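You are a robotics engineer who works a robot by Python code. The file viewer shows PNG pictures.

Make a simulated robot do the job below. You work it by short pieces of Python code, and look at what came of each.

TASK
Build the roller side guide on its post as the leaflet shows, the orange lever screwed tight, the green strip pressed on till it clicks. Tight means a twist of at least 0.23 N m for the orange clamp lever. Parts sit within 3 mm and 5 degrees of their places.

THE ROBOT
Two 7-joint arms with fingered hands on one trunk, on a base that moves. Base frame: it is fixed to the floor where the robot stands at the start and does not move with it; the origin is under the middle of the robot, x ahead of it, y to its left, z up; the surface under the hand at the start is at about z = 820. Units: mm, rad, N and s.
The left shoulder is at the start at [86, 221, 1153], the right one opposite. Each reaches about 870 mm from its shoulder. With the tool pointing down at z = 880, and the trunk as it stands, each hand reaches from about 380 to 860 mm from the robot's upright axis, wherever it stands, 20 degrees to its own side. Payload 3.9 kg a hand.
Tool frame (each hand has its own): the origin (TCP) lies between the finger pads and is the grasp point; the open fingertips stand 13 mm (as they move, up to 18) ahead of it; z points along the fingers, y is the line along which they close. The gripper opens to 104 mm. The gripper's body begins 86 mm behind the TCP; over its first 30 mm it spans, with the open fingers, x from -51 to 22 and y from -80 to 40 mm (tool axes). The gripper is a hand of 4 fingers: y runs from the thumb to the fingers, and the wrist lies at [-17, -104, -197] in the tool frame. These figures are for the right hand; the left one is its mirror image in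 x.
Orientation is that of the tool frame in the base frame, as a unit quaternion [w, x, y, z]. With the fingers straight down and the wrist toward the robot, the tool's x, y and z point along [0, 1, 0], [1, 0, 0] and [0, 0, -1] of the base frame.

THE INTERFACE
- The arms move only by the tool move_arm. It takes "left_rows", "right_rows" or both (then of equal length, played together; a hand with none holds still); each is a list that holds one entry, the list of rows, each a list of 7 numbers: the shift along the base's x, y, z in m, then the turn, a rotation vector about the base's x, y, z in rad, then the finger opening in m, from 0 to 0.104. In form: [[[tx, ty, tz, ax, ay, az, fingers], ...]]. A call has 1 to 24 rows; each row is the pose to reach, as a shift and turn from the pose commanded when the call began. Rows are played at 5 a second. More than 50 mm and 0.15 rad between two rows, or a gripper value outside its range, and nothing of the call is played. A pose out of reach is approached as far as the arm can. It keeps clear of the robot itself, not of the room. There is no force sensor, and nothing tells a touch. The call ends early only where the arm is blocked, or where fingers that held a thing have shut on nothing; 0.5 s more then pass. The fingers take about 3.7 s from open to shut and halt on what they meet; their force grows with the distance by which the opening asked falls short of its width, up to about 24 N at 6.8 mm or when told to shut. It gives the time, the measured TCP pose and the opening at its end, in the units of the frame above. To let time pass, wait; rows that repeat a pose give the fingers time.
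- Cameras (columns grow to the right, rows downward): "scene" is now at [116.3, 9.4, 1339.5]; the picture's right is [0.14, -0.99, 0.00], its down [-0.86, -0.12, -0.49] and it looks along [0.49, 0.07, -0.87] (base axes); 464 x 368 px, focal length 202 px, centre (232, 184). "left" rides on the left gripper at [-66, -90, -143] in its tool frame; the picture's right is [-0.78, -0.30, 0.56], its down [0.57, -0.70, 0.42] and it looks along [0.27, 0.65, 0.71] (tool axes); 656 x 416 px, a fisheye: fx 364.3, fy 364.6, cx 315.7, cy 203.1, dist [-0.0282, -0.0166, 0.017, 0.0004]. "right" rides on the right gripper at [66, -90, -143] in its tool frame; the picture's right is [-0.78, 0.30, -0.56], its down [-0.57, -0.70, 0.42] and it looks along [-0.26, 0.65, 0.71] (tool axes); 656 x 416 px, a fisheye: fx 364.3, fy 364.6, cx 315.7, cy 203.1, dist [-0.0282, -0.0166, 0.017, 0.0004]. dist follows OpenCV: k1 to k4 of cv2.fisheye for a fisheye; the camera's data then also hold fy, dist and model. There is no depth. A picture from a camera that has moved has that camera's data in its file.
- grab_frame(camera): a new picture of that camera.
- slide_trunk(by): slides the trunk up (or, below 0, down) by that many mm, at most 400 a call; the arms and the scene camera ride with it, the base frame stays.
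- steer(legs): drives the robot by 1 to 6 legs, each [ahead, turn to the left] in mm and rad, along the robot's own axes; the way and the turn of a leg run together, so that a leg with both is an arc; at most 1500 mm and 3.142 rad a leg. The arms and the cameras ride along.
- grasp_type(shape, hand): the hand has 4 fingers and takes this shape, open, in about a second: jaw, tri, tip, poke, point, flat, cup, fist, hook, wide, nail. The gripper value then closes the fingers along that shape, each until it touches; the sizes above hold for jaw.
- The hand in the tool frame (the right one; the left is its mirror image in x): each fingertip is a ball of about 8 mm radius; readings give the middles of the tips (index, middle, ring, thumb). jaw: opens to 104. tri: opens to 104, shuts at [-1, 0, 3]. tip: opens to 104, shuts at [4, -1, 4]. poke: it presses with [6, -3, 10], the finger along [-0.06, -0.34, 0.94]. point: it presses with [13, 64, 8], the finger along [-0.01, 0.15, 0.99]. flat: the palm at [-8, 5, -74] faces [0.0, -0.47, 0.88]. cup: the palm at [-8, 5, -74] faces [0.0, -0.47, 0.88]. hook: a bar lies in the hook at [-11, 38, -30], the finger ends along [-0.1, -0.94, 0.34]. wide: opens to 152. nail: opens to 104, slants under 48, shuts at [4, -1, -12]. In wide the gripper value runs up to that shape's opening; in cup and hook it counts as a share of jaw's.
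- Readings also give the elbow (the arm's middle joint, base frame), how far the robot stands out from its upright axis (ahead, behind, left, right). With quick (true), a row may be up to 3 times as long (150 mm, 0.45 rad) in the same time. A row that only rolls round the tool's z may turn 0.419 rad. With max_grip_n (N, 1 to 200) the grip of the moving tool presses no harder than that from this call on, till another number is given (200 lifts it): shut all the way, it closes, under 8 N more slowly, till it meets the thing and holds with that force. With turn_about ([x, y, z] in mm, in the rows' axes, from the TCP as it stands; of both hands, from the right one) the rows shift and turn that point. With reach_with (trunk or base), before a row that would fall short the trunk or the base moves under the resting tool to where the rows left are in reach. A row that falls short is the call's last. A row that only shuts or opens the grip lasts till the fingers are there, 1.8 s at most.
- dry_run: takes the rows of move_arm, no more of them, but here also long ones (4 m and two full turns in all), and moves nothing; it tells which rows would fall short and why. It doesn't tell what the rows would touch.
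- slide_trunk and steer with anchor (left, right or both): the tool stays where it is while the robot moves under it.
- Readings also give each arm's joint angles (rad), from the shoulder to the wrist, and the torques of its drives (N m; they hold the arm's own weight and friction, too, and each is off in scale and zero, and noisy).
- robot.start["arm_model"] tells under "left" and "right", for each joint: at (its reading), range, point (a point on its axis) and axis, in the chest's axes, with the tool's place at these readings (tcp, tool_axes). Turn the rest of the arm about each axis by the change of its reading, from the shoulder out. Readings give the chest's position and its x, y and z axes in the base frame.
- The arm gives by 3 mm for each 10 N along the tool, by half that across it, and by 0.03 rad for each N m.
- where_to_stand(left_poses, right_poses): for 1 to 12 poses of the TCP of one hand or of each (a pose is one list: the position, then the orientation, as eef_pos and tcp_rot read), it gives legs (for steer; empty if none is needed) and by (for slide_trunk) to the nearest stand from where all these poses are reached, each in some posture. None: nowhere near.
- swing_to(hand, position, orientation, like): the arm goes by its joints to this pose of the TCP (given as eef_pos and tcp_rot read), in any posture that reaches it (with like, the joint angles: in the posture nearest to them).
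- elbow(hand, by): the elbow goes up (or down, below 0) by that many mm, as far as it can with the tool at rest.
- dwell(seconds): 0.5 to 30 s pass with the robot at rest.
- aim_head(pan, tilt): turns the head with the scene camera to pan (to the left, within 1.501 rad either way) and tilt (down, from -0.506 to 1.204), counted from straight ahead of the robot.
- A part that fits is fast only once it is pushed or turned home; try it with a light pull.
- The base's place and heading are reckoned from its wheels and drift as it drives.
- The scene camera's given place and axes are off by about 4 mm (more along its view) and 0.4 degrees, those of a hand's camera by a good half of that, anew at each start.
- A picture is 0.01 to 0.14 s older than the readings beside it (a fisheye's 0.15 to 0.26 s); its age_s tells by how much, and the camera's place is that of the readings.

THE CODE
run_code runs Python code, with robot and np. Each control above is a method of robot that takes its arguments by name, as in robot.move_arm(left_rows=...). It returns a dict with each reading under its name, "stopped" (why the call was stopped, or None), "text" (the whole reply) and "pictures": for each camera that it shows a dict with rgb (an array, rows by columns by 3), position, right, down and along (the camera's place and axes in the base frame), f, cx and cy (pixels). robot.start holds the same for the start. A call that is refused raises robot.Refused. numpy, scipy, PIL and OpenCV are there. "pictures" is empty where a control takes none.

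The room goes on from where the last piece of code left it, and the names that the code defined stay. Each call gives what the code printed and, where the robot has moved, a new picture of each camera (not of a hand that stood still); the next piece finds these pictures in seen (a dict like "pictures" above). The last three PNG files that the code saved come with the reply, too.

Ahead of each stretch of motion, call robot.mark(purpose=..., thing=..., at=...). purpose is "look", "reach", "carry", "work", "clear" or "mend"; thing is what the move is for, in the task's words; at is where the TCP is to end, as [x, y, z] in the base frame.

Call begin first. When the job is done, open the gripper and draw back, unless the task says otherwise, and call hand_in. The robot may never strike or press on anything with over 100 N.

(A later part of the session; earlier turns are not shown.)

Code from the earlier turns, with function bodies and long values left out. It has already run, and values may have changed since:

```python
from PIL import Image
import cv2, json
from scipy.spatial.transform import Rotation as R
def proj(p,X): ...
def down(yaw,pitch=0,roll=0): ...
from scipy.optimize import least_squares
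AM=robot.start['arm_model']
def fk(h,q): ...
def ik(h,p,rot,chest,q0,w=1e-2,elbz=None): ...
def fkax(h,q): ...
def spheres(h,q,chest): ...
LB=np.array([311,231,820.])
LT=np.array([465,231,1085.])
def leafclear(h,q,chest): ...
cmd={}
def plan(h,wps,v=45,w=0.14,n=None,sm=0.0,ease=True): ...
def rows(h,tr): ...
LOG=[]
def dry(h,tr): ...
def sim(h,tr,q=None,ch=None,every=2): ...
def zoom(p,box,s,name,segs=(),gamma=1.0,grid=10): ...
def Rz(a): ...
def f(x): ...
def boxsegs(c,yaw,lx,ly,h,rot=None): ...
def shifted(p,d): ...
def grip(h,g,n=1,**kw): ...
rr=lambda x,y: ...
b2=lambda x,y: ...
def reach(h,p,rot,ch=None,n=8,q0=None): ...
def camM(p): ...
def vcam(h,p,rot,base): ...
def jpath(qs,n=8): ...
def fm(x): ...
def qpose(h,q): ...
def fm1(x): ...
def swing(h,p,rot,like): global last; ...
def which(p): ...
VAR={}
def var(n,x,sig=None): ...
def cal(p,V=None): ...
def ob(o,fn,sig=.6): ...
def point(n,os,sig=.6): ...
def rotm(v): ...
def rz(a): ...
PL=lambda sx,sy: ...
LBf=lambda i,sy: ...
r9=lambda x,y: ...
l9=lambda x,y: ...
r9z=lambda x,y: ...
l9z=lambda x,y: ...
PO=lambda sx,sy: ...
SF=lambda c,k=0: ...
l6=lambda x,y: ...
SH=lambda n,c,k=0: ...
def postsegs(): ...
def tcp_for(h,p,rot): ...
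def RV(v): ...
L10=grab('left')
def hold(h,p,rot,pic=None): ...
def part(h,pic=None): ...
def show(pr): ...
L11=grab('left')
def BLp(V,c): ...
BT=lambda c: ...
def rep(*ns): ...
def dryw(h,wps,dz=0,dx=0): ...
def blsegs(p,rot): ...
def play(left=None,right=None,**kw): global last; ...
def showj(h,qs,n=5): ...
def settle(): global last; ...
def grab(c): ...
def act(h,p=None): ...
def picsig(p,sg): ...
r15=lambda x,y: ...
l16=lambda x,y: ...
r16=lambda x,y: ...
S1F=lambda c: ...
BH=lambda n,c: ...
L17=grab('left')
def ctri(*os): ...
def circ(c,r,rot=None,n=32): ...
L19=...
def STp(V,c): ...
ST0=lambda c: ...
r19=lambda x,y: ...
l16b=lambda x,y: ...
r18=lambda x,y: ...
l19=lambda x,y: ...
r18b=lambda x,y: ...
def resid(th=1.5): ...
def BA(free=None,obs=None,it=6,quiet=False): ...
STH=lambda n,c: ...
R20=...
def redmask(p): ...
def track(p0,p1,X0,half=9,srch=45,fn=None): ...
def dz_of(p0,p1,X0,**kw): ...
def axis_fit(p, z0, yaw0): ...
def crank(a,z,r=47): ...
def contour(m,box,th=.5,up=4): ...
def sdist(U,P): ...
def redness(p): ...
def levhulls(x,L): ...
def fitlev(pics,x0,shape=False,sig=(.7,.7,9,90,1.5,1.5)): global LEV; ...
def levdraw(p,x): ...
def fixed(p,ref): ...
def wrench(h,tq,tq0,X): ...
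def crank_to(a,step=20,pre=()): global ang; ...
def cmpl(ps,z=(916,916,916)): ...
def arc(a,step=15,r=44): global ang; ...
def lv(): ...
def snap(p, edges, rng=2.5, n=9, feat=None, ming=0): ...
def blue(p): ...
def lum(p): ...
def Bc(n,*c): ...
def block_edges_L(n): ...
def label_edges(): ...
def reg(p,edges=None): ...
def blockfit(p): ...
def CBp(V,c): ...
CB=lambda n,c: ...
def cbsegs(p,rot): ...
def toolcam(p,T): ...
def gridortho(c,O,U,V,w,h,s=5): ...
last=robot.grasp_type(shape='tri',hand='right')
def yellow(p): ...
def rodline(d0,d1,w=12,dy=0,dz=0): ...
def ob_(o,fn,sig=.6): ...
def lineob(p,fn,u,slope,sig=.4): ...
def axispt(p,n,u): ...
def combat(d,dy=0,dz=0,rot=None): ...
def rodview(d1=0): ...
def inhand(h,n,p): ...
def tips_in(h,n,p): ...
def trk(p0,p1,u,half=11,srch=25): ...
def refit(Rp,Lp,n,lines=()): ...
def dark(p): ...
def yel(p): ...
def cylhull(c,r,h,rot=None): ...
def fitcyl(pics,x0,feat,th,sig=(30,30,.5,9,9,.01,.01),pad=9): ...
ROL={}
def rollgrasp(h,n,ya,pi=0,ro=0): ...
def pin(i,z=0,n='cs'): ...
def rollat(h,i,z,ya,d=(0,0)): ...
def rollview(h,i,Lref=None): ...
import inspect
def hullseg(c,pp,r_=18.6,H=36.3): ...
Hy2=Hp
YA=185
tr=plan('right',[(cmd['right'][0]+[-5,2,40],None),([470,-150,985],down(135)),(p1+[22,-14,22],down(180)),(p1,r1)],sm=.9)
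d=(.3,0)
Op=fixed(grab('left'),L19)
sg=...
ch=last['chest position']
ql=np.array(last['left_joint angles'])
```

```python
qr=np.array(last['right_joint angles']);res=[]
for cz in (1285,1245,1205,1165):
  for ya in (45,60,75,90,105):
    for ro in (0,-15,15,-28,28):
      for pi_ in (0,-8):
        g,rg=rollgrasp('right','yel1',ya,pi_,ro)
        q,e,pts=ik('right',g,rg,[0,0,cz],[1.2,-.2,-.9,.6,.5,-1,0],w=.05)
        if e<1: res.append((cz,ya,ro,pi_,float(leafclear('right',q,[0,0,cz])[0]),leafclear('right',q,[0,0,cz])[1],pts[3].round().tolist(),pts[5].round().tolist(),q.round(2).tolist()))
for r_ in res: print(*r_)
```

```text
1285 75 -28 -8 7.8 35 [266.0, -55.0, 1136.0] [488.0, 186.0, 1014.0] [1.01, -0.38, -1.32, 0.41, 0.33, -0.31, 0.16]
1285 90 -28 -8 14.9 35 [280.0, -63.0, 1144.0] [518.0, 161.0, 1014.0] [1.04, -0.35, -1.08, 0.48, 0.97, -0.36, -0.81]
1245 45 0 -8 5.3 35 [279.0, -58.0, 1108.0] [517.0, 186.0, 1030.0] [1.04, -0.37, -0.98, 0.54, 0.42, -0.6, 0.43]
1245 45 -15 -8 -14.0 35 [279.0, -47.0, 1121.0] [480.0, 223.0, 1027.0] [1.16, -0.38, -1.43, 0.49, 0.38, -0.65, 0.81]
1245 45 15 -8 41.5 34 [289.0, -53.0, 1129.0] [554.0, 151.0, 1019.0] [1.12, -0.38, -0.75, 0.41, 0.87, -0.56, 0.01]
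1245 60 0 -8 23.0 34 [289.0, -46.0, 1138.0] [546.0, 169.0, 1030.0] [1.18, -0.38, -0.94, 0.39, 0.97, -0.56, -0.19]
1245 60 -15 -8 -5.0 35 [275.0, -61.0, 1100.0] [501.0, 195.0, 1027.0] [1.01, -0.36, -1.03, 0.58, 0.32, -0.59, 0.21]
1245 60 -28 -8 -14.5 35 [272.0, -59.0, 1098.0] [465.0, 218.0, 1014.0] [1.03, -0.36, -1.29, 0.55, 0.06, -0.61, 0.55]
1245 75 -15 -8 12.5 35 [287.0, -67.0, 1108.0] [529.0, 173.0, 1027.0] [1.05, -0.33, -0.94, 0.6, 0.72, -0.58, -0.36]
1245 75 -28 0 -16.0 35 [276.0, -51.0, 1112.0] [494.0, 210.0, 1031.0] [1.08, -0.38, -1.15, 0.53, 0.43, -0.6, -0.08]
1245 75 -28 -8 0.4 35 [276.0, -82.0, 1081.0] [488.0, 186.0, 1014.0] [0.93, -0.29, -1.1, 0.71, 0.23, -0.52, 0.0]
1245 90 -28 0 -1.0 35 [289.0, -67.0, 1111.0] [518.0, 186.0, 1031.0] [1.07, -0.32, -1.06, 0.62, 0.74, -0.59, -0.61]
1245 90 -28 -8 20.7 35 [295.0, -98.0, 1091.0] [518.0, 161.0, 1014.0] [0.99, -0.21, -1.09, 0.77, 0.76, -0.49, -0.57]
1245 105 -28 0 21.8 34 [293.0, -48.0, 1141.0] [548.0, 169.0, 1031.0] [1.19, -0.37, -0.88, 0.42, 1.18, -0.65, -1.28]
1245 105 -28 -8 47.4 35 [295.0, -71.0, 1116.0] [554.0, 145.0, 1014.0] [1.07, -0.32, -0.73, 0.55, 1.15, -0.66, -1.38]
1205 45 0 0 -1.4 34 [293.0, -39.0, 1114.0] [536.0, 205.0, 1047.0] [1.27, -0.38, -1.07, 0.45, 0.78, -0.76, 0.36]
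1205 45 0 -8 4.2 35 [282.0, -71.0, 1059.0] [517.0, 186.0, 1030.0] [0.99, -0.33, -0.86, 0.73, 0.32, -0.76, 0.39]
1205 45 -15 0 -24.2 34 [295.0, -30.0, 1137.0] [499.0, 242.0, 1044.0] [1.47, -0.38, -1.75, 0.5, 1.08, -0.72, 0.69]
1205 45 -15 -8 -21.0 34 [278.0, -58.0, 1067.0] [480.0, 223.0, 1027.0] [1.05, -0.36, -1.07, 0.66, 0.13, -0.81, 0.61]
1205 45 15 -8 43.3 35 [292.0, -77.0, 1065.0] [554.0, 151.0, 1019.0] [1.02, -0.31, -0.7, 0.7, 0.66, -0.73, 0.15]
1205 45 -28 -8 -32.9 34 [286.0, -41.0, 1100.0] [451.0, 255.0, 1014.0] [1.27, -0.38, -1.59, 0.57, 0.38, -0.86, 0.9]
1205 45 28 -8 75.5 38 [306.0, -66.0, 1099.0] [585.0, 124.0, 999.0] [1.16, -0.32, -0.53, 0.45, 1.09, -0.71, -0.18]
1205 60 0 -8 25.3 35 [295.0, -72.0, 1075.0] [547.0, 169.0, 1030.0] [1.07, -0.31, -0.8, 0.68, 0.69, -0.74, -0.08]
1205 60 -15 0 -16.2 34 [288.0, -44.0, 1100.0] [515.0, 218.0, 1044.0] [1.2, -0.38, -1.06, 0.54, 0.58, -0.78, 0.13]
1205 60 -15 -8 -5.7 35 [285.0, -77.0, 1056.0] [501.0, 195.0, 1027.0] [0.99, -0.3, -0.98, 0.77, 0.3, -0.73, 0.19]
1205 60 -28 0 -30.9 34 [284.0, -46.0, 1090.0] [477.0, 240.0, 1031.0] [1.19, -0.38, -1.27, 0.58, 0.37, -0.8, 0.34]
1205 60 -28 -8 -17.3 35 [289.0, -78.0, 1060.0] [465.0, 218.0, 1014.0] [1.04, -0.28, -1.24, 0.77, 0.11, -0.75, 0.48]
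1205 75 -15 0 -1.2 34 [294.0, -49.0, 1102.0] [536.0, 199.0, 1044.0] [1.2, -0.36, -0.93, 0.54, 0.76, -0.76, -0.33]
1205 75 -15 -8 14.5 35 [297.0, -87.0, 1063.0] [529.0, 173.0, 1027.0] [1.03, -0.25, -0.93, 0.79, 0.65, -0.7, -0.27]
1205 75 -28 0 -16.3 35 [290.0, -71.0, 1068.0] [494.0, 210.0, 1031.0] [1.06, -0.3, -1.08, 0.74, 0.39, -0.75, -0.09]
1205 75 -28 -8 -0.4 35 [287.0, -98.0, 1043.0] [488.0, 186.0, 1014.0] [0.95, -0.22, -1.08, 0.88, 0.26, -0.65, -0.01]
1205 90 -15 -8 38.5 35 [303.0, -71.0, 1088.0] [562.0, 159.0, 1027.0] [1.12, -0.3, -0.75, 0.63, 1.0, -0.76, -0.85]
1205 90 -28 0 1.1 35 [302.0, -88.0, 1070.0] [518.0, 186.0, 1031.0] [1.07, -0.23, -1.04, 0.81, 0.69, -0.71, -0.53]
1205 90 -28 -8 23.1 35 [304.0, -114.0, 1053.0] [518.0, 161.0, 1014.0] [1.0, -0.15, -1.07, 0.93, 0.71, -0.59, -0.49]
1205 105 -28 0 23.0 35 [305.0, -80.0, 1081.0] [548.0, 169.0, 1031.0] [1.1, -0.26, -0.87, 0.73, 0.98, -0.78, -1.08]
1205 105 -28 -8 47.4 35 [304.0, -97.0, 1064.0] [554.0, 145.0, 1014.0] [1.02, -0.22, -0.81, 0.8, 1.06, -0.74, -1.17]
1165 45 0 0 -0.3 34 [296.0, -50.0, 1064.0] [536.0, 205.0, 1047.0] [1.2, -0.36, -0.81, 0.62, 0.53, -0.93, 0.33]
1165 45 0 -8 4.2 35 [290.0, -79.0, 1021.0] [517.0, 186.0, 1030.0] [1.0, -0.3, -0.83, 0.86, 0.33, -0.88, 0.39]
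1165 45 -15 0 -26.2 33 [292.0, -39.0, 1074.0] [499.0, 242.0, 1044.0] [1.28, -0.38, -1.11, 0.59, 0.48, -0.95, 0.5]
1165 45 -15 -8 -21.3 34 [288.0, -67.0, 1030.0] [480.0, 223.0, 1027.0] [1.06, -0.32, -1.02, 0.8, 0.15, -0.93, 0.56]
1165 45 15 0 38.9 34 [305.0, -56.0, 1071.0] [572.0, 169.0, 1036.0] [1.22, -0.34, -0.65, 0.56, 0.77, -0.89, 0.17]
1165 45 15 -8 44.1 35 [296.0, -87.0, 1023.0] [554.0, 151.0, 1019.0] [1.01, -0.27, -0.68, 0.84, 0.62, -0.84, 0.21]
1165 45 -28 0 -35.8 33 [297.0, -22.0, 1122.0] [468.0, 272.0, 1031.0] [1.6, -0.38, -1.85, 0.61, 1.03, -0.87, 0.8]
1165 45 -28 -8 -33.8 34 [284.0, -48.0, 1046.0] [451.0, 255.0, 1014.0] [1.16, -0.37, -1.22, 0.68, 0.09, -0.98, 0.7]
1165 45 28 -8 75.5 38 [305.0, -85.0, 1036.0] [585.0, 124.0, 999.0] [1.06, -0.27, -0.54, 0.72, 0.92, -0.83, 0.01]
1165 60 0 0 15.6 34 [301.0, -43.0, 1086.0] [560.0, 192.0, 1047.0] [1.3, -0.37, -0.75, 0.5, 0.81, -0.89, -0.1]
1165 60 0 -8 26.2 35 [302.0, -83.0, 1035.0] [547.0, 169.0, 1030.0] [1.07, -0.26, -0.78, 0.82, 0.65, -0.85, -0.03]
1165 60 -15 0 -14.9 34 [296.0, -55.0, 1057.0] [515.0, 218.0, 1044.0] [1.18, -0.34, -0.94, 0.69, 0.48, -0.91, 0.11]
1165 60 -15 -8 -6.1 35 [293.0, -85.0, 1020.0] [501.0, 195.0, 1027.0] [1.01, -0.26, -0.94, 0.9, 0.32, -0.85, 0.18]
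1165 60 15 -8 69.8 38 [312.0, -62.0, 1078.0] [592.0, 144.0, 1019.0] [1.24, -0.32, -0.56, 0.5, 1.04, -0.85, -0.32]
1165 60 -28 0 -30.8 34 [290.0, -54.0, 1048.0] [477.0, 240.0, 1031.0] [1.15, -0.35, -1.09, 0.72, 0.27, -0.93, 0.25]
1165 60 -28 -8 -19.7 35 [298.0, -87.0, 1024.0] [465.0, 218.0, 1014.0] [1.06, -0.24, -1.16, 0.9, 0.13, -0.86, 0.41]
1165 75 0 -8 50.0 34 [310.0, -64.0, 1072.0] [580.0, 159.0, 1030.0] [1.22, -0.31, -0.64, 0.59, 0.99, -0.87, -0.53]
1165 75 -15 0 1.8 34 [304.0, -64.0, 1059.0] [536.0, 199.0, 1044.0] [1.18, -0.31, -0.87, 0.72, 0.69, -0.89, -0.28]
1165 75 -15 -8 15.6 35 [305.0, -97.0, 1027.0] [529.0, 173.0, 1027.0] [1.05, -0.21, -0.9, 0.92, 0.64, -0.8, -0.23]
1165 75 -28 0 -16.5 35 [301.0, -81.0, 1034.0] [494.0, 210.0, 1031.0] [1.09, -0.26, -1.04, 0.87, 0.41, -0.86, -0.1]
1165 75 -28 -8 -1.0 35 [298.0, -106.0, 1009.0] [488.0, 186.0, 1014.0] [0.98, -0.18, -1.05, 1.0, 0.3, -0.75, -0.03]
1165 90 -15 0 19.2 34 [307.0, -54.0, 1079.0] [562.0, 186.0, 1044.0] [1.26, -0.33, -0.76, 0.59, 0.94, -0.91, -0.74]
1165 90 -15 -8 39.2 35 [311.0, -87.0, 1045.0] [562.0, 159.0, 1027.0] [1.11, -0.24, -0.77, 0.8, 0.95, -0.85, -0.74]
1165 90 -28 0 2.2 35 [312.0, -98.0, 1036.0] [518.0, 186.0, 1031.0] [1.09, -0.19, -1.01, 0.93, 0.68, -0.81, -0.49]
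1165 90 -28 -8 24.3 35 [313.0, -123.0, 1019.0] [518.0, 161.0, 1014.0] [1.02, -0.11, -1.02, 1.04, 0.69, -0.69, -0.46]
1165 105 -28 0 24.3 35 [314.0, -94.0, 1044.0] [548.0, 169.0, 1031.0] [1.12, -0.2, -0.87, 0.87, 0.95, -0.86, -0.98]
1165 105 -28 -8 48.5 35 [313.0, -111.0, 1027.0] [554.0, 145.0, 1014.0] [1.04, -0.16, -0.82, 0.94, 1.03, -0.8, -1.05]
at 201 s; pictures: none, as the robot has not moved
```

```python
res=[]
for cz in (1345,):
  for ya in (0,20,40,60,80,100):
    for ro in (-15,-30,15,30):
      for pi_ in (0,-8):
        g,rg=rollgrasp('left','yel1',ya,pi_,ro);row=[]
        for ez in (1150,1250,1400):
            q,e,pts=ik('left',g,rg,[0,0,cz],[1.1,.8,-1.8,1.3,.6,-1,2.2],w=.05,elbz=ez)
            if e<1: row.append((leafclear('left',q,[0,0,cz])[0].item(),pts[3].round().tolist()))
        if row and max(r_[0] for r_ in row)>5: print(cz,ya,ro,pi_,row,pts[5].round(),q)
up=cmd['right'][0]+[0,0,70]
for dz in (-110,-140,-180):
  for ya,pi_,ro in ((45,-8,15),(45,-5,15),(45,0,15),(30,-5,25),(30,0,28),(90,-8,-15)):
    g,rg=rollgrasp('right','yel1',ya,pi_,ro)
    print(dz,ya,pi_,ro,dryw('right',[([450,-80,1010],down(110)),([560,120,1000],rg),(g+[0,0,60],rg),(g,rg)],dz))
```

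```text
1345 40 30 0 [(-19.6, [287.0, 305.0, 1160.0]), (-19.9, [345.0, 306.0, 1250.0]), (18.4, [376.0, 231.0, 1310.0])] [ 574.  157. 1028.] [ 1.47  0.35 -2.55  1.18  1.43 -1.01  1.91]
1345 40 30 -8 [(-13.7, [285.0, 306.0, 1159.0]), (-12.6, [347.0, 296.0, 1249.0]), (18.1, [374.0, 228.0, 1302.0])] [ 555.  142. 1012.] [ 1.45  0.33 -2.55  1.2   1.3  -1.11  2.08]
1345 60 15 0 [(-31.6, [280.0, 322.0, 1161.0]), (-25.2, [335.0, 331.0, 1250.0]), (13.8, [378.0, 244.0, 1328.0])] [ 577.  182. 1044.] [ 1.51  0.41 -2.55  1.24  1.55 -0.93  2.24]
1345 60 15 -8 [(-19.9, [281.0, 315.0, 1158.0]), (-22.3, [341.0, 316.0, 1249.0]), (15.6, [377.0, 234.0, 1317.0])] [ 564.  159. 1028.] [ 1.49  0.37 -2.55  1.24  1.43 -1.04  2.37]
1345 60 30 0 [(-5.1, [315.0, 243.0, 1175.0]), (15.0, [355.0, 244.0, 1242.0]), (42.5, [364.0, 202.0, 1266.0])] [ 620.  157. 1028.] [ 1.35  0.21 -2.55  0.78  1.84 -1.19  1.79]
1345 60 30 -8 [(7.7, [311.0, 230.0, 1168.0]), (21.6, [354.0, 225.0, 1239.0]), (43.5, [360.0, 195.0, 1255.0])] [ 608.  136. 1012.] [ 1.32  0.17 -2.55  0.77  1.72 -1.26  1.92]
1345 80 15 0 [(-21.6, [302.0, 276.0, 1166.0]), (2.9, [349.0, 289.0, 1247.0]), (41.9, [374.0, 218.0, 1298.0])] [ 616.  181. 1044.] [ 1.44  0.29 -2.55  0.94  1.93 -1.09  2.19]
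1345 80 15 -8 [(-7.0, [305.0, 254.0, 1164.0]), (8.5, [354.0, 260.0, 1245.0]), (44.0, [368.0, 205.0, 1279.0])] [ 611.  155. 1028.] [ 1.39  0.23 -2.55  0.88  1.84 -1.2   2.27]
1345 100 15 0 [(18.8, [340.0, 208.0, 1211.0]), (22.0, [343.0, 210.0, 1217.0])] [ 650.  194. 1045.] [ 1.17  0.23 -2.06  0.42  1.72 -1.45  2.17]
-110 45 -8 15 every row is in reach
-110 45 -5 15 every row is in reach
-110 45 0 15 right hand would fall short: row 5 (row 5: the arm would meet the robot's body; short by 39.0 mm and 0.0 rad; the last pose is in reach with the trunk moved by -50.0 mm; 
-110 30 -5 25 every row is in reach
-110 30 0 28 every row is in reach
-110 90 -8 -15 right hand would fall short: row 5 (row 5: the arm would meet the robot's body; short by 6.0 mm and 0.0 rad; the last pose is in reach with the trunk moved by -50.0 mm; w
-140 45 -8 15 every row is in reach
-140 45 -5 15 every row is in reach
-140 45 0 15 right hand would fall short: row 5 (row 5: the arm would meet the robot's body; short by 4.0 mm and 0.0 rad; the last pose is in reach with the trunk moved by -50.0 mm; w
-140 30 -5 25 every row is in reach
-140 30 0 28 every row is in reach
-140 90 -8 -15 every row is in reach
-180 45 -8 15 every row is in reach
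-180 45 -5 15 every row is in reach
-180 45 0 15 every row is in reach
-180 30 -5 25 every row is in reach
-180 30 0 28 every row is in reach
-180 90 -8 -15 every row is in reach
at 201 s; pictures: scene
```

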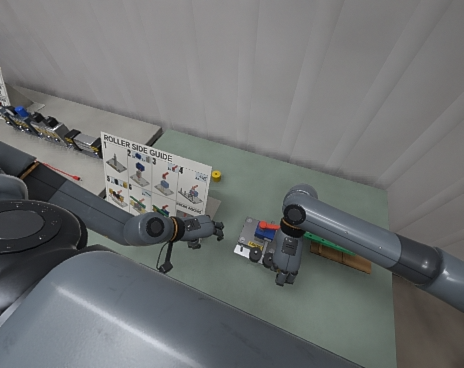

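```python
sim('right',tr,q=[0.665,0.482,-0.55,0.97,1.401,-1.428,-1.639],every=20)
pq=None
for l in LOG:
    q=np.array(l['left_joint angles'])
    if pq is None or np.abs(q-pq).max()>.25: print(l['time_s'],np.round(l['left_eef_pos']),np.round(l['left_elbow']),l['chest position'][2],q);pq=q
print(robot.dry_run(left_rows=rows('left',[(cmd['left'][0]+[20,0,20],cmd['left'][1],50)])))
```

```text
0 [ 563. -191.  870.] e 0.0 clr 372.4 elb [ 271. -331. 1158.] [ 0.63  0.52 -0.54  1.09  1.4  -1.46 -1.59]
12 [311. -63. 985.] e 0.0 clr 238.1 elb [ 252. -350. 1151.] [ 0.59  0.6  -0.95  2.12  1.51 -1.99 -1.7 ]
10.7 [630. 529. 976.] [ 299.  415. 1299.] 1245.3 [ 1.5   1.16 -1.94  1.1   1.58 -1.2   1.36]
13.2 [631. 524. 894.] [ 328.  385. 1281.] 1245.8 [ 1.52  0.99 -2.3   1.07  1.7  -0.91  1.4 ]
21.3 [404.  32. 982.] [ 296.  399. 1354.] 1245.4 [ 1.75  1.16 -1.95  2.47  1.09 -0.6   0.18]
34.5 [405.  29. 865.] [ 325.  391. 1262.] 1245.3 [ 1.4   1.   -1.98  2.25  0.68 -0.53  0.34]
40.8 [262.  52. 940.] [ 360.  233. 1474.] 1344.9 [ 1.98  0.52 -2.55  2.38  1.43  0.15 -0.56]
43.6 [214.  60. 890.] [ 368.  300. 1361.] 1346.0 [ 1.54  0.64 -2.43  1.98 -0.58  0.38  0.97]
52.0 [406.  24. 970.] [ 345.  349. 1320.] 1345.8 [ 1.31  0.8  -1.98  2.3   0.31 -1.38  2.17]
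60.2 [298. 176. 926.] [ 162.  504. 1360.] 1346.5 [ 0.93  1.58 -2.15  2.28 -1.   -0.45  2.05]
{'stopped': None, 'text': 'every row is in reach\nleft fingertips at the last pose, as now bent (base frame): [[338.0, 145.0, 944.0], [352.0, 161.0, 944.0], [331.0, 206.0, 998.0], [295.0, 198.0, 938.0]]', 'every row is in reach': '', 'left fingertips at the last pose, as now bent (base frame)': [[338.0, 145.0, 944.0], [352.0, 161.0, 944.0], [331.0, 206.0, 998.0], [295.0, 198.0, 938.0]], 'pictures': {}}
at 201 s; pictures: scene
```

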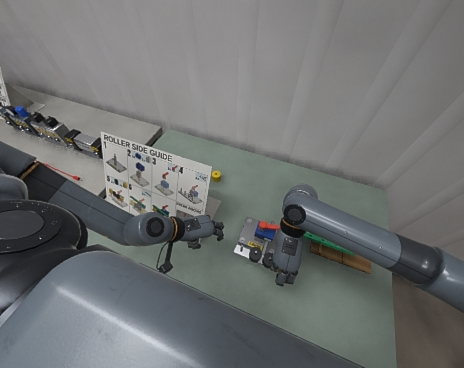

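```python
def ik3(h,p,rot,chest,q0,q3):
    lo,hi=np.array(AM[h]['range']).T; p=np.array(p,float)-np.array(chest); Rt=rot.as_matrix(); q0=np.clip(np.array(q0,float),lo+.021,hi-.021)
    def f(q):
        t,Rm,pts=fk(h,q);return np.r_[t-p,200*R.from_matrix(Rm@Rt.T).as_rotvec(),20*(q[2]-q3)]
    o=least_squares(f,q0,bounds=(lo+.02,hi-.02),max_nfev=60);return o.x,np.linalg.norm(o.fun[:6]),fk(h,o.x)[2]+np.array(chest)
for ya in (45,55,65,75,85,95):
    for ro in (12,20,28,35):
      for pi_ in (0,-6):
        g,rg=rollgrasp('left','yel1',ya,pi_,ro);row=[]
        for q3 in (-1.6,-1.95,-2.25,-2.5):
            q,e,pts=ik3('left',g,rg,ch,[1.3,.4,q3,1,1.5,-1.2,2],q3)
            row.append(leafclear('left',q,ch)[0].item() if e<1 else None)
        if row[-1] and row[-1]>30: print(ya,ro,pi_,row,pts[5].round(),q)
```

```text
45 35 0 [-14.2, -3.1, 15.7, 33.2] [ 596.  145. 1020.] [ 1.39  0.27 -2.5   0.96  1.56 -1.15  1.75]
45 35 -6 [-8.8, -3.0, 13.9, 31.8] [ 584.  132. 1008.] [ 1.37  0.26 -2.5   0.98  1.47 -1.21  1.88]
55 28 0 [-19.4, -1.3, 18.7, 33.5] [ 604.  159. 1031.] [ 1.41  0.3  -2.5   0.97  1.67 -1.11  1.88]
55 28 -6 [-13.6, -3.6, 15.7, 33.2] [ 593.  144. 1019.] [ 1.39  0.27 -2.5   0.98  1.57 -1.18  2.  ]
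55 35 0 [1.8, 10.7, 26.5, 40.7] [ 622.  146. 1020.] [ 1.29  0.18 -2.5   0.68  1.75 -1.25  1.66]
55 35 -6 [9.0, 13.1, 26.7, 41.1] [ 612.  132. 1008.] [ 1.27  0.16 -2.5   0.68  1.66 -1.3   1.77]
65 20 0 [-21.0, -0.4, 17.6, 32.0] [ 602.  173. 1040.] [ 1.45  0.34 -2.5   1.04  1.71 -1.06  2.07]
65 20 -6 [-21.3, -4.2, 15.4, 31.5] [ 594.  155. 1028.] [ 1.42  0.31 -2.5   1.04  1.63 -1.14  2.17]
65 28 0 [-6.7, 10.5, 28.1, 41.1] [ 626.  162. 1031.] [ 1.33  0.21 -2.5   0.73  1.85 -1.22  1.82]
65 28 -6 [0.4, 9.9, 26.8, 41.9] [ 618.  145. 1019.] [ 1.31  0.18 -2.5   0.71  1.76 -1.28  1.91]
75 20 0 [-9.2, 10.6, 28.6, 41.6] [ 623.  176. 1040.] [ 1.39  0.28 -2.5   0.85  1.89 -1.16  2.04]
75 20 -6 [-10.2, 8.7, 26.6, 41.4] [ 617.  157. 1028.] [ 1.36  0.23 -2.5   0.81  1.82 -1.23  2.12]
85 12 0 [-10.9, 10.2, 26.6, 39.9] [ 615.  184. 1046.] [ 1.44  0.32 -2.5   0.96  1.9  -1.1   2.29]
85 12 -6 [-12.3, 7.0, 26.5, 41.2] [ 613.  164. 1034.] [ 1.4   0.27 -2.5   0.9   1.84 -1.19  2.34]
85 20 0 [2.8, 18.4, 32.7, 42.4] [ 642.  182. 1040.] [ 1.28  0.18 -2.5   0.54  2.05 -1.3   1.98]
95 12 0 [0.2, 19.0, 34.8, 46.3] [ 633.  189. 1046.] [ 1.37  0.26 -2.5   0.76  2.06 -1.21  2.27]
95 12 -6 [1.3, 17.2, 33.3, 45.1] [ 635.  168. 1034.] [ 1.3   0.18 -2.5   0.61  2.   -1.32  2.28]
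at 201 s; pictures: none, as the robot has not moved
```

```python
for ro in (12,20,30):
    for ya in (-30,-15,0,15,30):
        r_=RV([0,-1.1,0])*down(ya,0,ro);pA=pin(0,55+27)-r_.apply([.8,-.5,3.5]);pB=pin(0,27)-r_.apply([.8,-.5,3.5])
        q,e,pts=ik3('left',pA,r_,ch,[1.3,.8,-2.2,2.3,0,-1,2],-2.3)
        print(ro,ya,dryw('left',[(pA+[0,30,20],r_),(pA,r_),(pB,r_)])[:110],round(e,1),q,pts[5].round())
```

```text
12 -30 left hand would fall short: row 2, 3 (row 2: joint 3, 4 at its end (1 is at the shoulder); short by 49.0 mm an 14.0 [ 0.81  1.   -1.88  2.49 -0.22 -1.44  1.44] [ 206.   92. 1164.]
12 -15 left hand would fall short: row 2, 3 (row 2: joint 3, 4 at its end (1 is at the shoulder); short by 56.0 mm an 6.6 [ 0.86  0.89 -1.88  2.49 -0.1  -1.69  1.66] [ 202.   68. 1172.]
12 0 left hand would fall short: row 2, 3, 4 (row 2: joint 3, 4 at its end (1 is at the shoulder); short by 62.0 mm 3.3 [ 1.12  0.76 -2.    2.49  0.21 -1.84  2.09] [ 206.   42. 1175.]
12 15 every row is in reach 2.5 [ 1.72  0.48 -2.2   2.49  0.82 -1.6   2.73] [ 218.   16. 1176.]
12 30 every row is in reach 0.3 [ 1.95  0.33 -2.2   2.45  1.16 -1.39  2.98] [ 234.   -4. 1179.]
20 -30 left hand would fall short: row 2, 3 (row 2: joint 4 at its end (1 is at the shoulder); short by 57.0 mm and 0 5.5 [ 0.97  0.88 -2.01  2.49 -0.16 -1.63  1.49] [ 193.   73. 1167.]
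20 -15 left hand would fall short: row 2, 3, 4 (row 2: joint 4 at its end (1 is at the shoulder); short by 63.0 mm an 2.1 [ 1.23  0.72 -2.1   2.49  0.17 -1.8   1.91] [ 196.   45. 1170.]
20 0 every row is in reach 0.7 [ 1.83  0.37 -2.27  2.49  0.8  -1.54  2.57] [ 207.   17. 1172.]
20 15 every row is in reach 0.1 [ 2.37 -0.02 -2.27  2.43  1.29 -0.98  2.9 ] [ 224.   -8. 1173.]
20 30 every row is in reach 0.1 [ 2.41 -0.05 -2.22  2.35  1.61 -0.91  2.88] [ 247.  -27. 1173.]
30 -30 left hand would fall short: row 2, 3 (row 2: joint 3, 4 at its end (1 is at the shoulder); short by 57.0 mm an 0.1 [ 1.44  0.57 -2.29  2.49  0.18 -1.77  1.86] [ 178.   48. 1160.]
30 -15 every row is in reach 0.0 [ 1.87  0.25 -2.3   2.48  0.77 -1.58  2.39] [ 188.   14. 1160.]
30 0 every row is in reach 0.1 [ 2.26 -0.02 -2.24  2.41  1.23 -1.19  2.64] [ 207.  -15. 1160.]
30 15 every row is in reach 0.2 [ 2.34 -0.08 -2.2   2.32  1.55 -1.07  2.64] [ 233.  -39. 1161.]
30 30 every row is in reach 0.2 [ 2.41 -0.13 -2.18  2.21  1.89 -0.97  2.58] [ 264.  -56. 1161.]
at 201 s; pictures: scene
```

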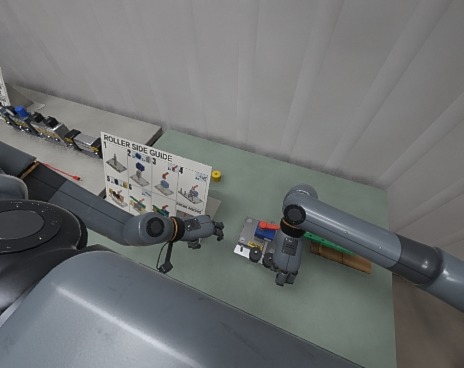

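```python
def stsegs(p,rot):
    d=VAR['std'];return boxsegs(p,0,d[0],d[1],d[2],rot)+[circ(np.array(p)+rot.apply(STp(VAR,('h',i))),4.3,rot) for i in range(4)]
print(VAR['std'])
zoom(cal(Hy2),(0,60,290,300),4,'a.png',stsegs(VAR['st0'][:3],RV(VAR['st0'][3:])),gamma=.8)
pr=np.r_[ROL['yel1'][:2],819.6]
sg=[circ(pr,18.7),circ(pr+[0,0,36.5],18.7),circ(pr+[0,0,36.5],4.5)]
zoom(cal(Hy2),(360,0,540,130),6,'b.png',sg,gamma=.8)
g,rg=rollgrasp('left','yel1',60,0,31);g=g-[0,0,1.5];print(g)
wps=[([315,130,1010],down(-20,-3,12),52),([440,105,1025],down(30,0,28),56),([575,165,960],down(58,0,31),58),(g+[0,-8,65],rg,58),(g,rg,58)]
tl=plan('left',wps,sm=.7);print(len(tl),dry('left',tl)[:200]);sim('left',tl,every=1)
```

```text
[ 23.45 175.68   9.6   22.03  65.96]
[600.39 289.05 847.59]
20 left hand would fall short: row 3, 4, 5, 6, 7, 8, 9, 10, 11, 12, 13, 14, 15, 16, 17, 18, 19, 20 (row 3: joint 4 at its end (1 is at the shoulder); short by 24.0 mm and 0.122 rad; another posture of th
0 [302. 168. 939.] e 0.0 clr 58.0 elb [ 169.  499. 1360.] [ 0.98  1.56 -2.21  2.37 -0.81 -0.58  1.89]
1 [307. 155. 963.] e 0.0 clr 70.3 elb [ 211.  482. 1372.] [ 1.25  1.44 -2.47  2.49 -0.62 -0.87  1.86]
2 [312. 142. 987.] e 25.7 clr 73.1 elb [ 257.  455. 1370.] [ 1.36  1.27 -2.55  2.49 -0.55 -1.08  2.  ]
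3 [ 320.  132. 1005.] e 44.1 clr 77.4 elb [ 308.  410. 1367.] [ 1.45  1.05 -2.55  2.49 -0.34 -1.32  2.11]
4 [ 336.  126. 1012.] e 0.0 clr 83.5 elb [ -32.  321. 1089.] [-0.39  0.44 -0.88  2.49 -0.57 -1.45  0.49]
5 [ 353.  122. 1015.] e 0.0 clr 77.2 elb [  -4.  289. 1071.] [-0.3   0.32 -0.89  2.4  -0.64 -1.59  0.52]
6 [ 371.  119. 1017.] e 0.0 clr 72.3 elb [  25.  259. 1060.] [-0.21  0.21 -0.87  2.28 -0.7  -1.71  0.55]
7 [ 389.  115. 1019.] e 0.0 clr 69.3 elb [  54.  232. 1055.] [-0.12  0.11 -0.84  2.16 -0.75 -1.8   0.6 ]
8 [ 407.  112. 1021.] e 0.0 clr 68.1 elb [  83.  208. 1055.] [-0.02  0.02 -0.8   2.03 -0.79 -1.89  0.64]
9 [ 426.  109. 1022.] e 0.0 clr 68.1 elb [ 111.  187. 1059.] [ 0.07 -0.05 -0.75  1.89 -0.82 -1.96  0.7 ]
10 [ 450.  112. 1018.] e 0.0 clr 67.2 elb [ 137.  167. 1067.] [ 0.16 -0.12 -0.66  1.73 -0.85 -1.99  0.76]
11 [ 482.  124. 1004.] e 0.0 clr 71.0 elb [ 167.  157. 1078.] [ 0.27 -0.16 -0.54  1.55 -0.82 -1.99  0.85]
12 [517. 140. 988.] e 0.0 clr 87.5 elb [ 202.  152. 1093.] [ 0.41 -0.17 -0.42  1.34 -0.77 -1.97  0.96]
13 [551. 157. 971.] e 0.0 clr 111.7 elb [ 238.  151. 1114.] [ 0.55 -0.16 -0.32  1.1  -0.7  -1.94  1.08]
14 [574. 183. 954.] e 0.0 clr 108.4 elb [ 264.  156. 1132.] [ 0.66 -0.13 -0.25  0.92 -0.64 -1.89  1.16]
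15 [586. 219. 938.] e 0.0 clr 83.8 elb [ 274.  170. 1136.] [ 0.68 -0.08 -0.22  0.83 -0.61 -1.82  1.18]
16 [594. 254. 920.] e 0.0 clr 57.5 elb [ 280.  184. 1140.] [ 0.7  -0.02 -0.2   0.76 -0.58 -1.74  1.18]
17 [599. 278. 892.] e 0.0 clr 39.9 elb [ 289.  191. 1147.] [ 0.73  0.01 -0.19  0.62 -0.54 -1.64  1.23]
18 [600. 287. 862.] e 0.0 clr 35.8 elb [ 302.  185. 1162.] [ 0.8   0.01 -0.21  0.41 -0.5  -1.52  1.31]
19 [600. 289. 848.] e 0.0 clr 37.9 elb [ 316.  175. 1182.] [ 0.89 -0.01 -0.24  0.21 -0.45 -1.43  1.37]
at 201 s; pictures: scene, a.png, b.png
```

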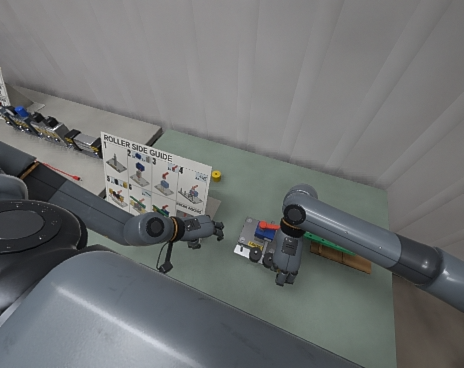

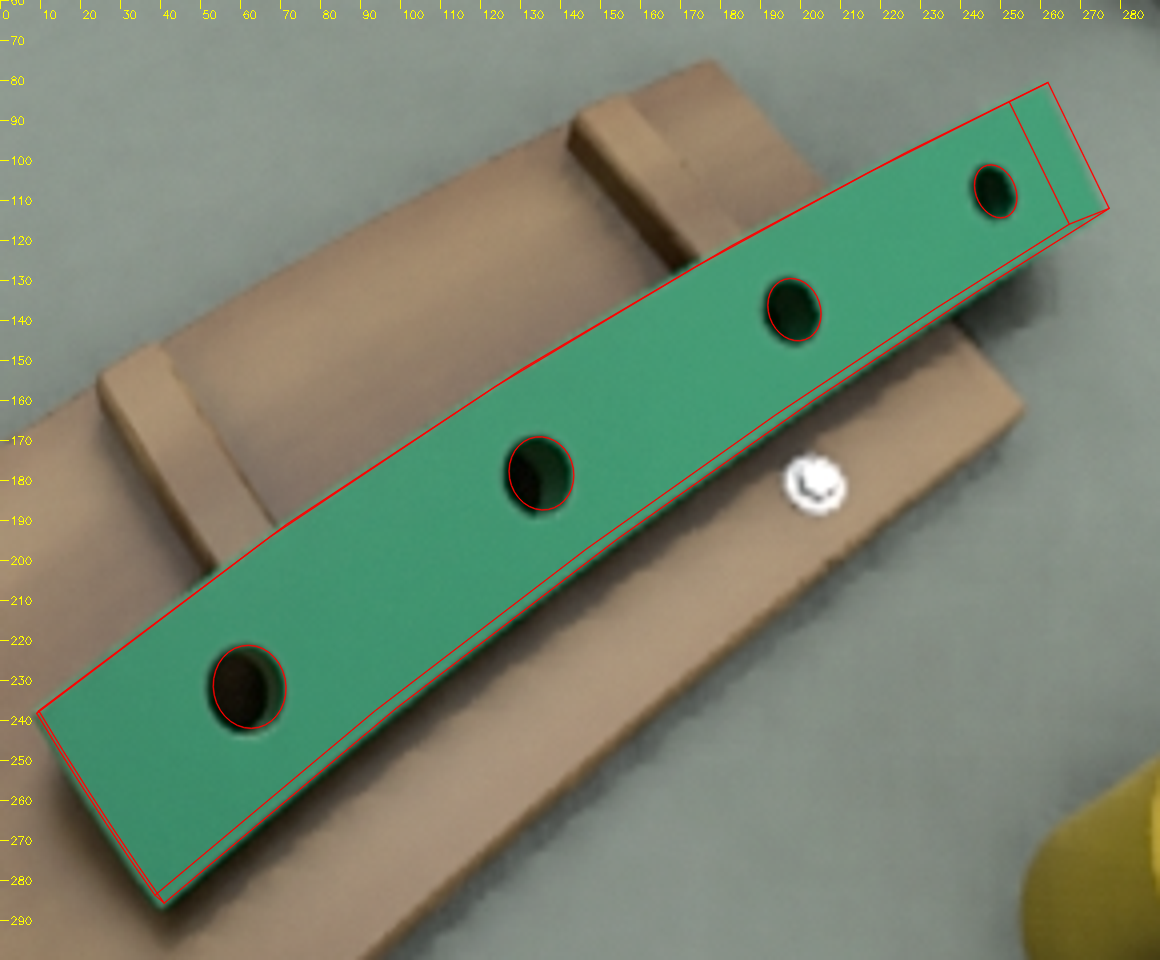

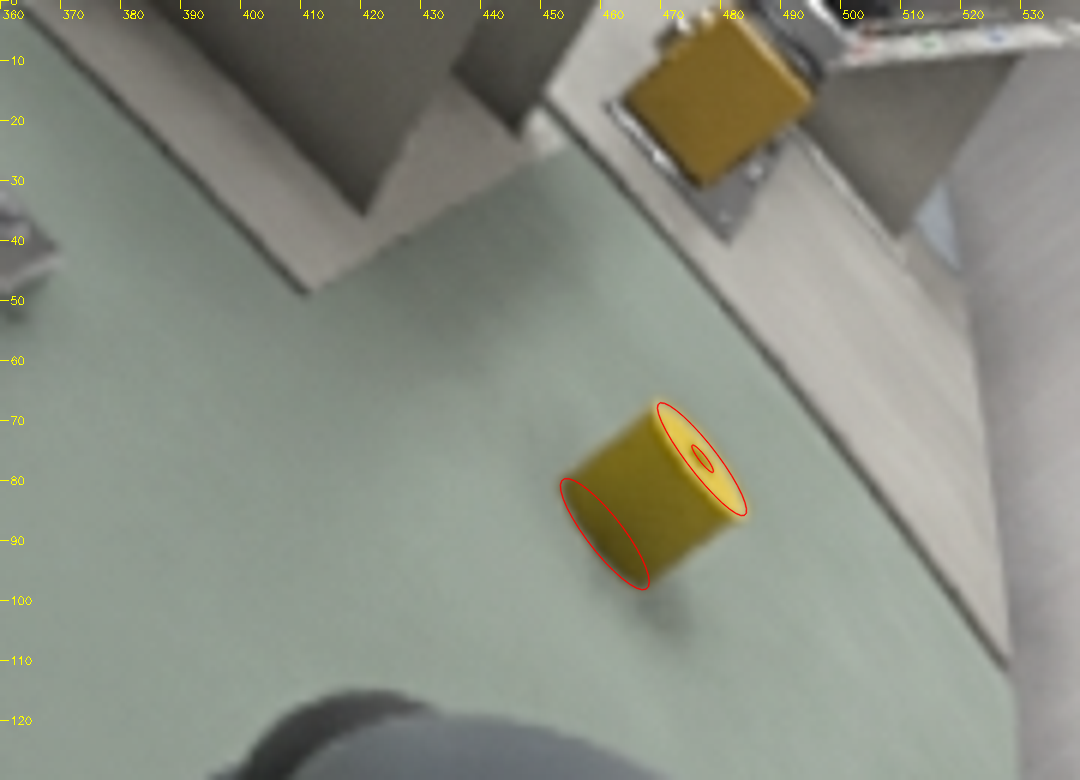

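```python
g,rg=rollgrasp('left','yel1',62,0,30);g=g-[0,0,1.5];print(g)
wps=[([370,140,928],down(-22,-3,10),52),([470,120,945],down(20,0,24),56),([570,150,950],down(56,0,30),58),(g+[0,-22,62],rg,58),(g,rg,58)]
tl=plan('left',wps,sm=.7);print(len(tl),dry('left',tl)[:200]);qg=sim('left',tl,every=1)
def clr_asm(h,q):
    S=spheres(h,q,ch);B=[((295,-85,885),(335,93,946)),((383,-30,830),(427,50,958))];o=[]
    for lo,hi in B: o.append(np.min(np.linalg.norm(S[:,:3]-np.clip(S[:,:3],lo,hi),axis=1)-S[:,3]).round())
    return o
q=ql.copy()
for p_,r_,_ in tl[:14]:
    q,e,pts=ik('left',p_,r_,ch,q,w=.05);print(p_.round(),clr_asm('left',q),leafclear('left',q,ch))
```

```text
[600.37 289.15 847.63]
19 left hand would fall short: row 8, 9, 10, 11, 12, 13, 14, 15 (row 8: the arm would meet the other arm; short by 4.0 mm and 0.017 rad; another posture of the arm reaches the last pose; with reach_with 
0 [313. 169. 926.] e 0.0 clr 50.6 elb [ 180.  496. 1351.] [ 0.98  1.51 -2.19  2.31 -0.8  -0.57  1.92]
1 [337. 157. 927.] e 0.0 clr 53.8 elb [ 210.  483. 1335.] [ 1.02  1.39 -2.19  2.34 -0.56 -0.8   1.82]
2 [360. 146. 928.] e 0.0 clr 61.1 elb [ 240.  465. 1319.] [ 1.05  1.26 -2.15  2.35 -0.36 -1.01  1.78]
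3 [380. 139. 930.] e 0.0 clr 67.6 elb [ 264.  446. 1306.] [ 1.07  1.15 -2.09  2.34 -0.17 -1.19  1.79]
4 [398. 134. 933.] e 0.0 clr 72.3 elb [ 283.  427. 1297.] [ 1.09  1.06 -2.03  2.31  0.   -1.33  1.81]
5 [415. 131. 936.] e 0.0 clr 77.7 elb [ 299.  408. 1288.] [ 1.1   0.98 -1.95  2.26  0.17 -1.45  1.83]
6 [433. 127. 939.] e 0.0 clr 84.0 elb [ 313.  388. 1280.] [ 1.11  0.89 -1.88  2.2   0.32 -1.56  1.86]
7 [451. 124. 942.] e 0.0 clr 91.0 elb [ 324.  367. 1273.] [ 1.12  0.81 -1.8   2.11  0.46 -1.66  1.88]
8 [469. 123. 944.] e 0.0 clr 97.8 elb [ 333.  347. 1266.] [ 1.12  0.74 -1.74  2.    0.58 -1.74  1.9 ]
9 [489. 126. 946.] e 0.0 clr 102.8 elb [ 339.  332. 1262.] [ 1.13  0.68 -1.68  1.88  0.68 -1.79  1.92]
10 [511. 132. 947.] e 0.0 clr 94.0 elb [ 344.  317. 1258.] [ 1.13  0.63 -1.63  1.74  0.77 -1.82  1.92]
11 [532. 139. 948.] e 0.0 clr 87.8 elb [ 348.  300. 1255.] [ 1.14  0.57 -1.58  1.58  0.85 -1.85  1.93]
12 [553. 147. 948.] e 0.0 clr 84.7 elb [ 353.  281. 1253.] [ 1.15  0.5  -1.55  1.41  0.92 -1.87  1.92]
13 [571. 166. 944.] e 0.0 clr 78.0 elb [ 354.  271. 1250.] [ 1.15  0.46 -1.54  1.26  0.95 -1.86  1.9 ]
14 [583. 201. 932.] e 0.0 clr 61.3 elb [ 352.  277. 1248.] [ 1.14  0.48 -1.55  1.17  0.96 -1.81  1.86]
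15 [593. 239. 917.] e 0.0 clr 40.2 elb [ 348.  284. 1243.] [ 1.12  0.5  -1.56  1.08  0.95 -1.74  1.82]
16 [599. 268. 891.] e 0.0 clr 18.1 elb [ 344.  278. 1231.] [ 1.08  0.47 -1.59  0.94  0.95 -1.65  1.77]
17 [600. 284. 862.] e 0.0 clr -0.1 elb [ 339.  260. 1214.] [ 1.05  0.39 -1.63  0.77  0.95 -1.55  1.73]
18 [600. 289. 848.] e 0.0 clr -3.6 elb [ 335.  246. 1205.] [ 1.03  0.33 -1.65  0.66  0.96 -1.5   1.7 ]
[313. 169. 926.] [np.float64(23.0), np.float64(63.0)] (np.float64(50.6), 30)
[337. 157. 927.] [np.float64(30.0), np.float64(52.0)] (np.float64(53.8), 30)
[360. 146. 928.] [np.float64(45.0), np.float64(45.0)] (np.float64(61.1), 30)
[380. 139. 930.] [np.float64(42.0), np.float64(42.0)] (np.float64(67.6), 30)
[398. 134. 933.] [np.float64(33.0), np.float64(45.0)] (np.float64(72.3), 30)
[415. 131. 936.] [np.float64(32.0), np.float64(53.0)] (np.float64(77.7), 30)
[433. 127. 939.] [np.float64(36.0), np.float64(45.0)] (np.float64(84.0), 30)
[451. 124. 942.] [np.float64(48.0), np.float64(36.0)] (np.float64(91.0), 30)
[469. 123. 944.] [np.float64(66.0), np.float64(29.0)] (np.float64(97.8), 30)
[489. 126. 946.] [np.float64(89.0), np.float64(32.0)] (np.float64(102.8), 15)
[511. 132. 947.] [np.float64(115.0), np.float64(47.0)] (np.float64(94.0), 15)
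[532. 139. 948.] [np.float64(141.0), np.float64(66.0)] (np.float64(87.8), 14)
[553. 147. 948.] [np.float64(168.0), np.float64(89.0)] (np.float64(84.7), 14)
[571. 166. 944.] [np.float64(191.0), np.float64(116.0)] (np.float64(78.0), 14)
at 201 s; pictures: scene
```

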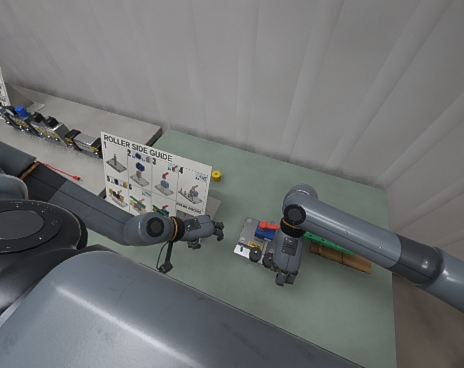

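```python
cands=[]
for k,l in enumerate(LOG):
    for cam,p in l['pictures'].items():
        if cam=='scene': continue
        p=dict(p);p['cam']=cam;c=cal(p);X=np.array([470,-204,835.]);u=proj(c,X)[0]
        if np.dot(X-c['position'],c['along'])>0 and 20<u[0]<636 and 10<u[1]<406: cands.append((k,cam,p));print(len(cands)-1,k,l['time_s'],cam,u.round(),np.round(c['position']),round(np.linalg.norm(X-c['position'])))
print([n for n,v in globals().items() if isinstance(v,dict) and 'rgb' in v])
```

```text
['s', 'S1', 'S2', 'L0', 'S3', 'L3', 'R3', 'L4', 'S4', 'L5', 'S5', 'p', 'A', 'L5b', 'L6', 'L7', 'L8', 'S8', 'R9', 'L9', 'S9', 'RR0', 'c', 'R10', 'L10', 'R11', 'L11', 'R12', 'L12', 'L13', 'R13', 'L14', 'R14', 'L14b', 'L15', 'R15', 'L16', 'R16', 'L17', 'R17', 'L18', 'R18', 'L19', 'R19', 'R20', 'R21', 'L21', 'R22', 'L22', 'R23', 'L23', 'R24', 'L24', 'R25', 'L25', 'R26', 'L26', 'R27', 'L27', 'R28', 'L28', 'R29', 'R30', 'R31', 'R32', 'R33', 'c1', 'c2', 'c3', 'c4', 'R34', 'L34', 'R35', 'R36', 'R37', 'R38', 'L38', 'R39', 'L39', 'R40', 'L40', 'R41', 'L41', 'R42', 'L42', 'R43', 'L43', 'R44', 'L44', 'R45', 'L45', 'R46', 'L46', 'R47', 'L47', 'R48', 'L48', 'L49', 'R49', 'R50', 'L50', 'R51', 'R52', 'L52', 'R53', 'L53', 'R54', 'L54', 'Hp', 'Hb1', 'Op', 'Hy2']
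at 201 s; pictures: none, as the robot has not moved
```

```python
X=np.array([470,-204,835.]);seenp=[]
for n,p in [(n,v) for n,v in globals().items() if isinstance(v,dict) and 'rgb' in v and 'cam' in v and n not in('p','c','s','A')]:
    c=cal(p);u=proj(c,X)[0]
    if np.dot(X-c['position'],c['along'])>0 and 10<u[0]<646 and 5<u[1]<410 and all(np.linalg.norm(c['position']-s_)>25 for s_ in seenp):
        seenp.append(c['position']);print(n,u.round(),np.round(c['position']),round(np.linalg.norm(X-c['position'])))
```

```text
S1 [464. 410.] [ 123.   58. 1377.] 695
S2 [357. 221.] [ 120.   25. 1344.] 658
S3 [341. 234.] [ 120.   25. 1443.] 738
R3 [155. 405.] [ 469.  -96. 1439.] 614
L8 [277. 143.] [ 304.   96. 1122.] 447
L10 [250. 130.] [ 309.   95. 1070.] 413
L11 [205. 113.] [ 308.   93. 1008.] 381
L13 [157. 393.] [ 264.  162. 1086.] 489
L16 [576. 116.] [ 316.  -45. 1115.] 357
L17 [575.  81.] [ 319.  -43. 1066.] 320
L19 [380.  19.] [ 175.  194. 1060.] 544
R19 [302. 166.] [ 414. -420. 1047.] 308
R20 [345. 144.] [ 417. -423.  998.] 278
R26 [420. 253.] [ 362.  136. 1088.] 437
R28 [241. 409.] [ 308. -100. 1146.] 366
c2 [115. 262.] [-265.   40. -131.] 1238
c3 [473. 164.] [-163.  233. -103.] 1213
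Hy2 [156. 153.] [ 529. -297.  992.] 192
at 201 s; pictures: none, as the robot has not moved
```

```python
ims=[]
for p,w,s_ in ((R20,100,4),(L17,80,5),(L11,66,6),(L10,66,6)):
    c=cal(p);u=proj(c,X)[0].astype(int);im=zoom(c,(u[0]-w,u[1]-w,u[0]+w,u[1]+w),s_,None,[],gamma=.6);ims.append(cv2.resize(im,(780,780)))
Image.fromarray(np.hstack(ims[:2])).save('a.png');Image.fromarray(np.hstack(ims[2:])).save('b.png')
```

```text
at 201 s; pictures: a.png, b.png
```

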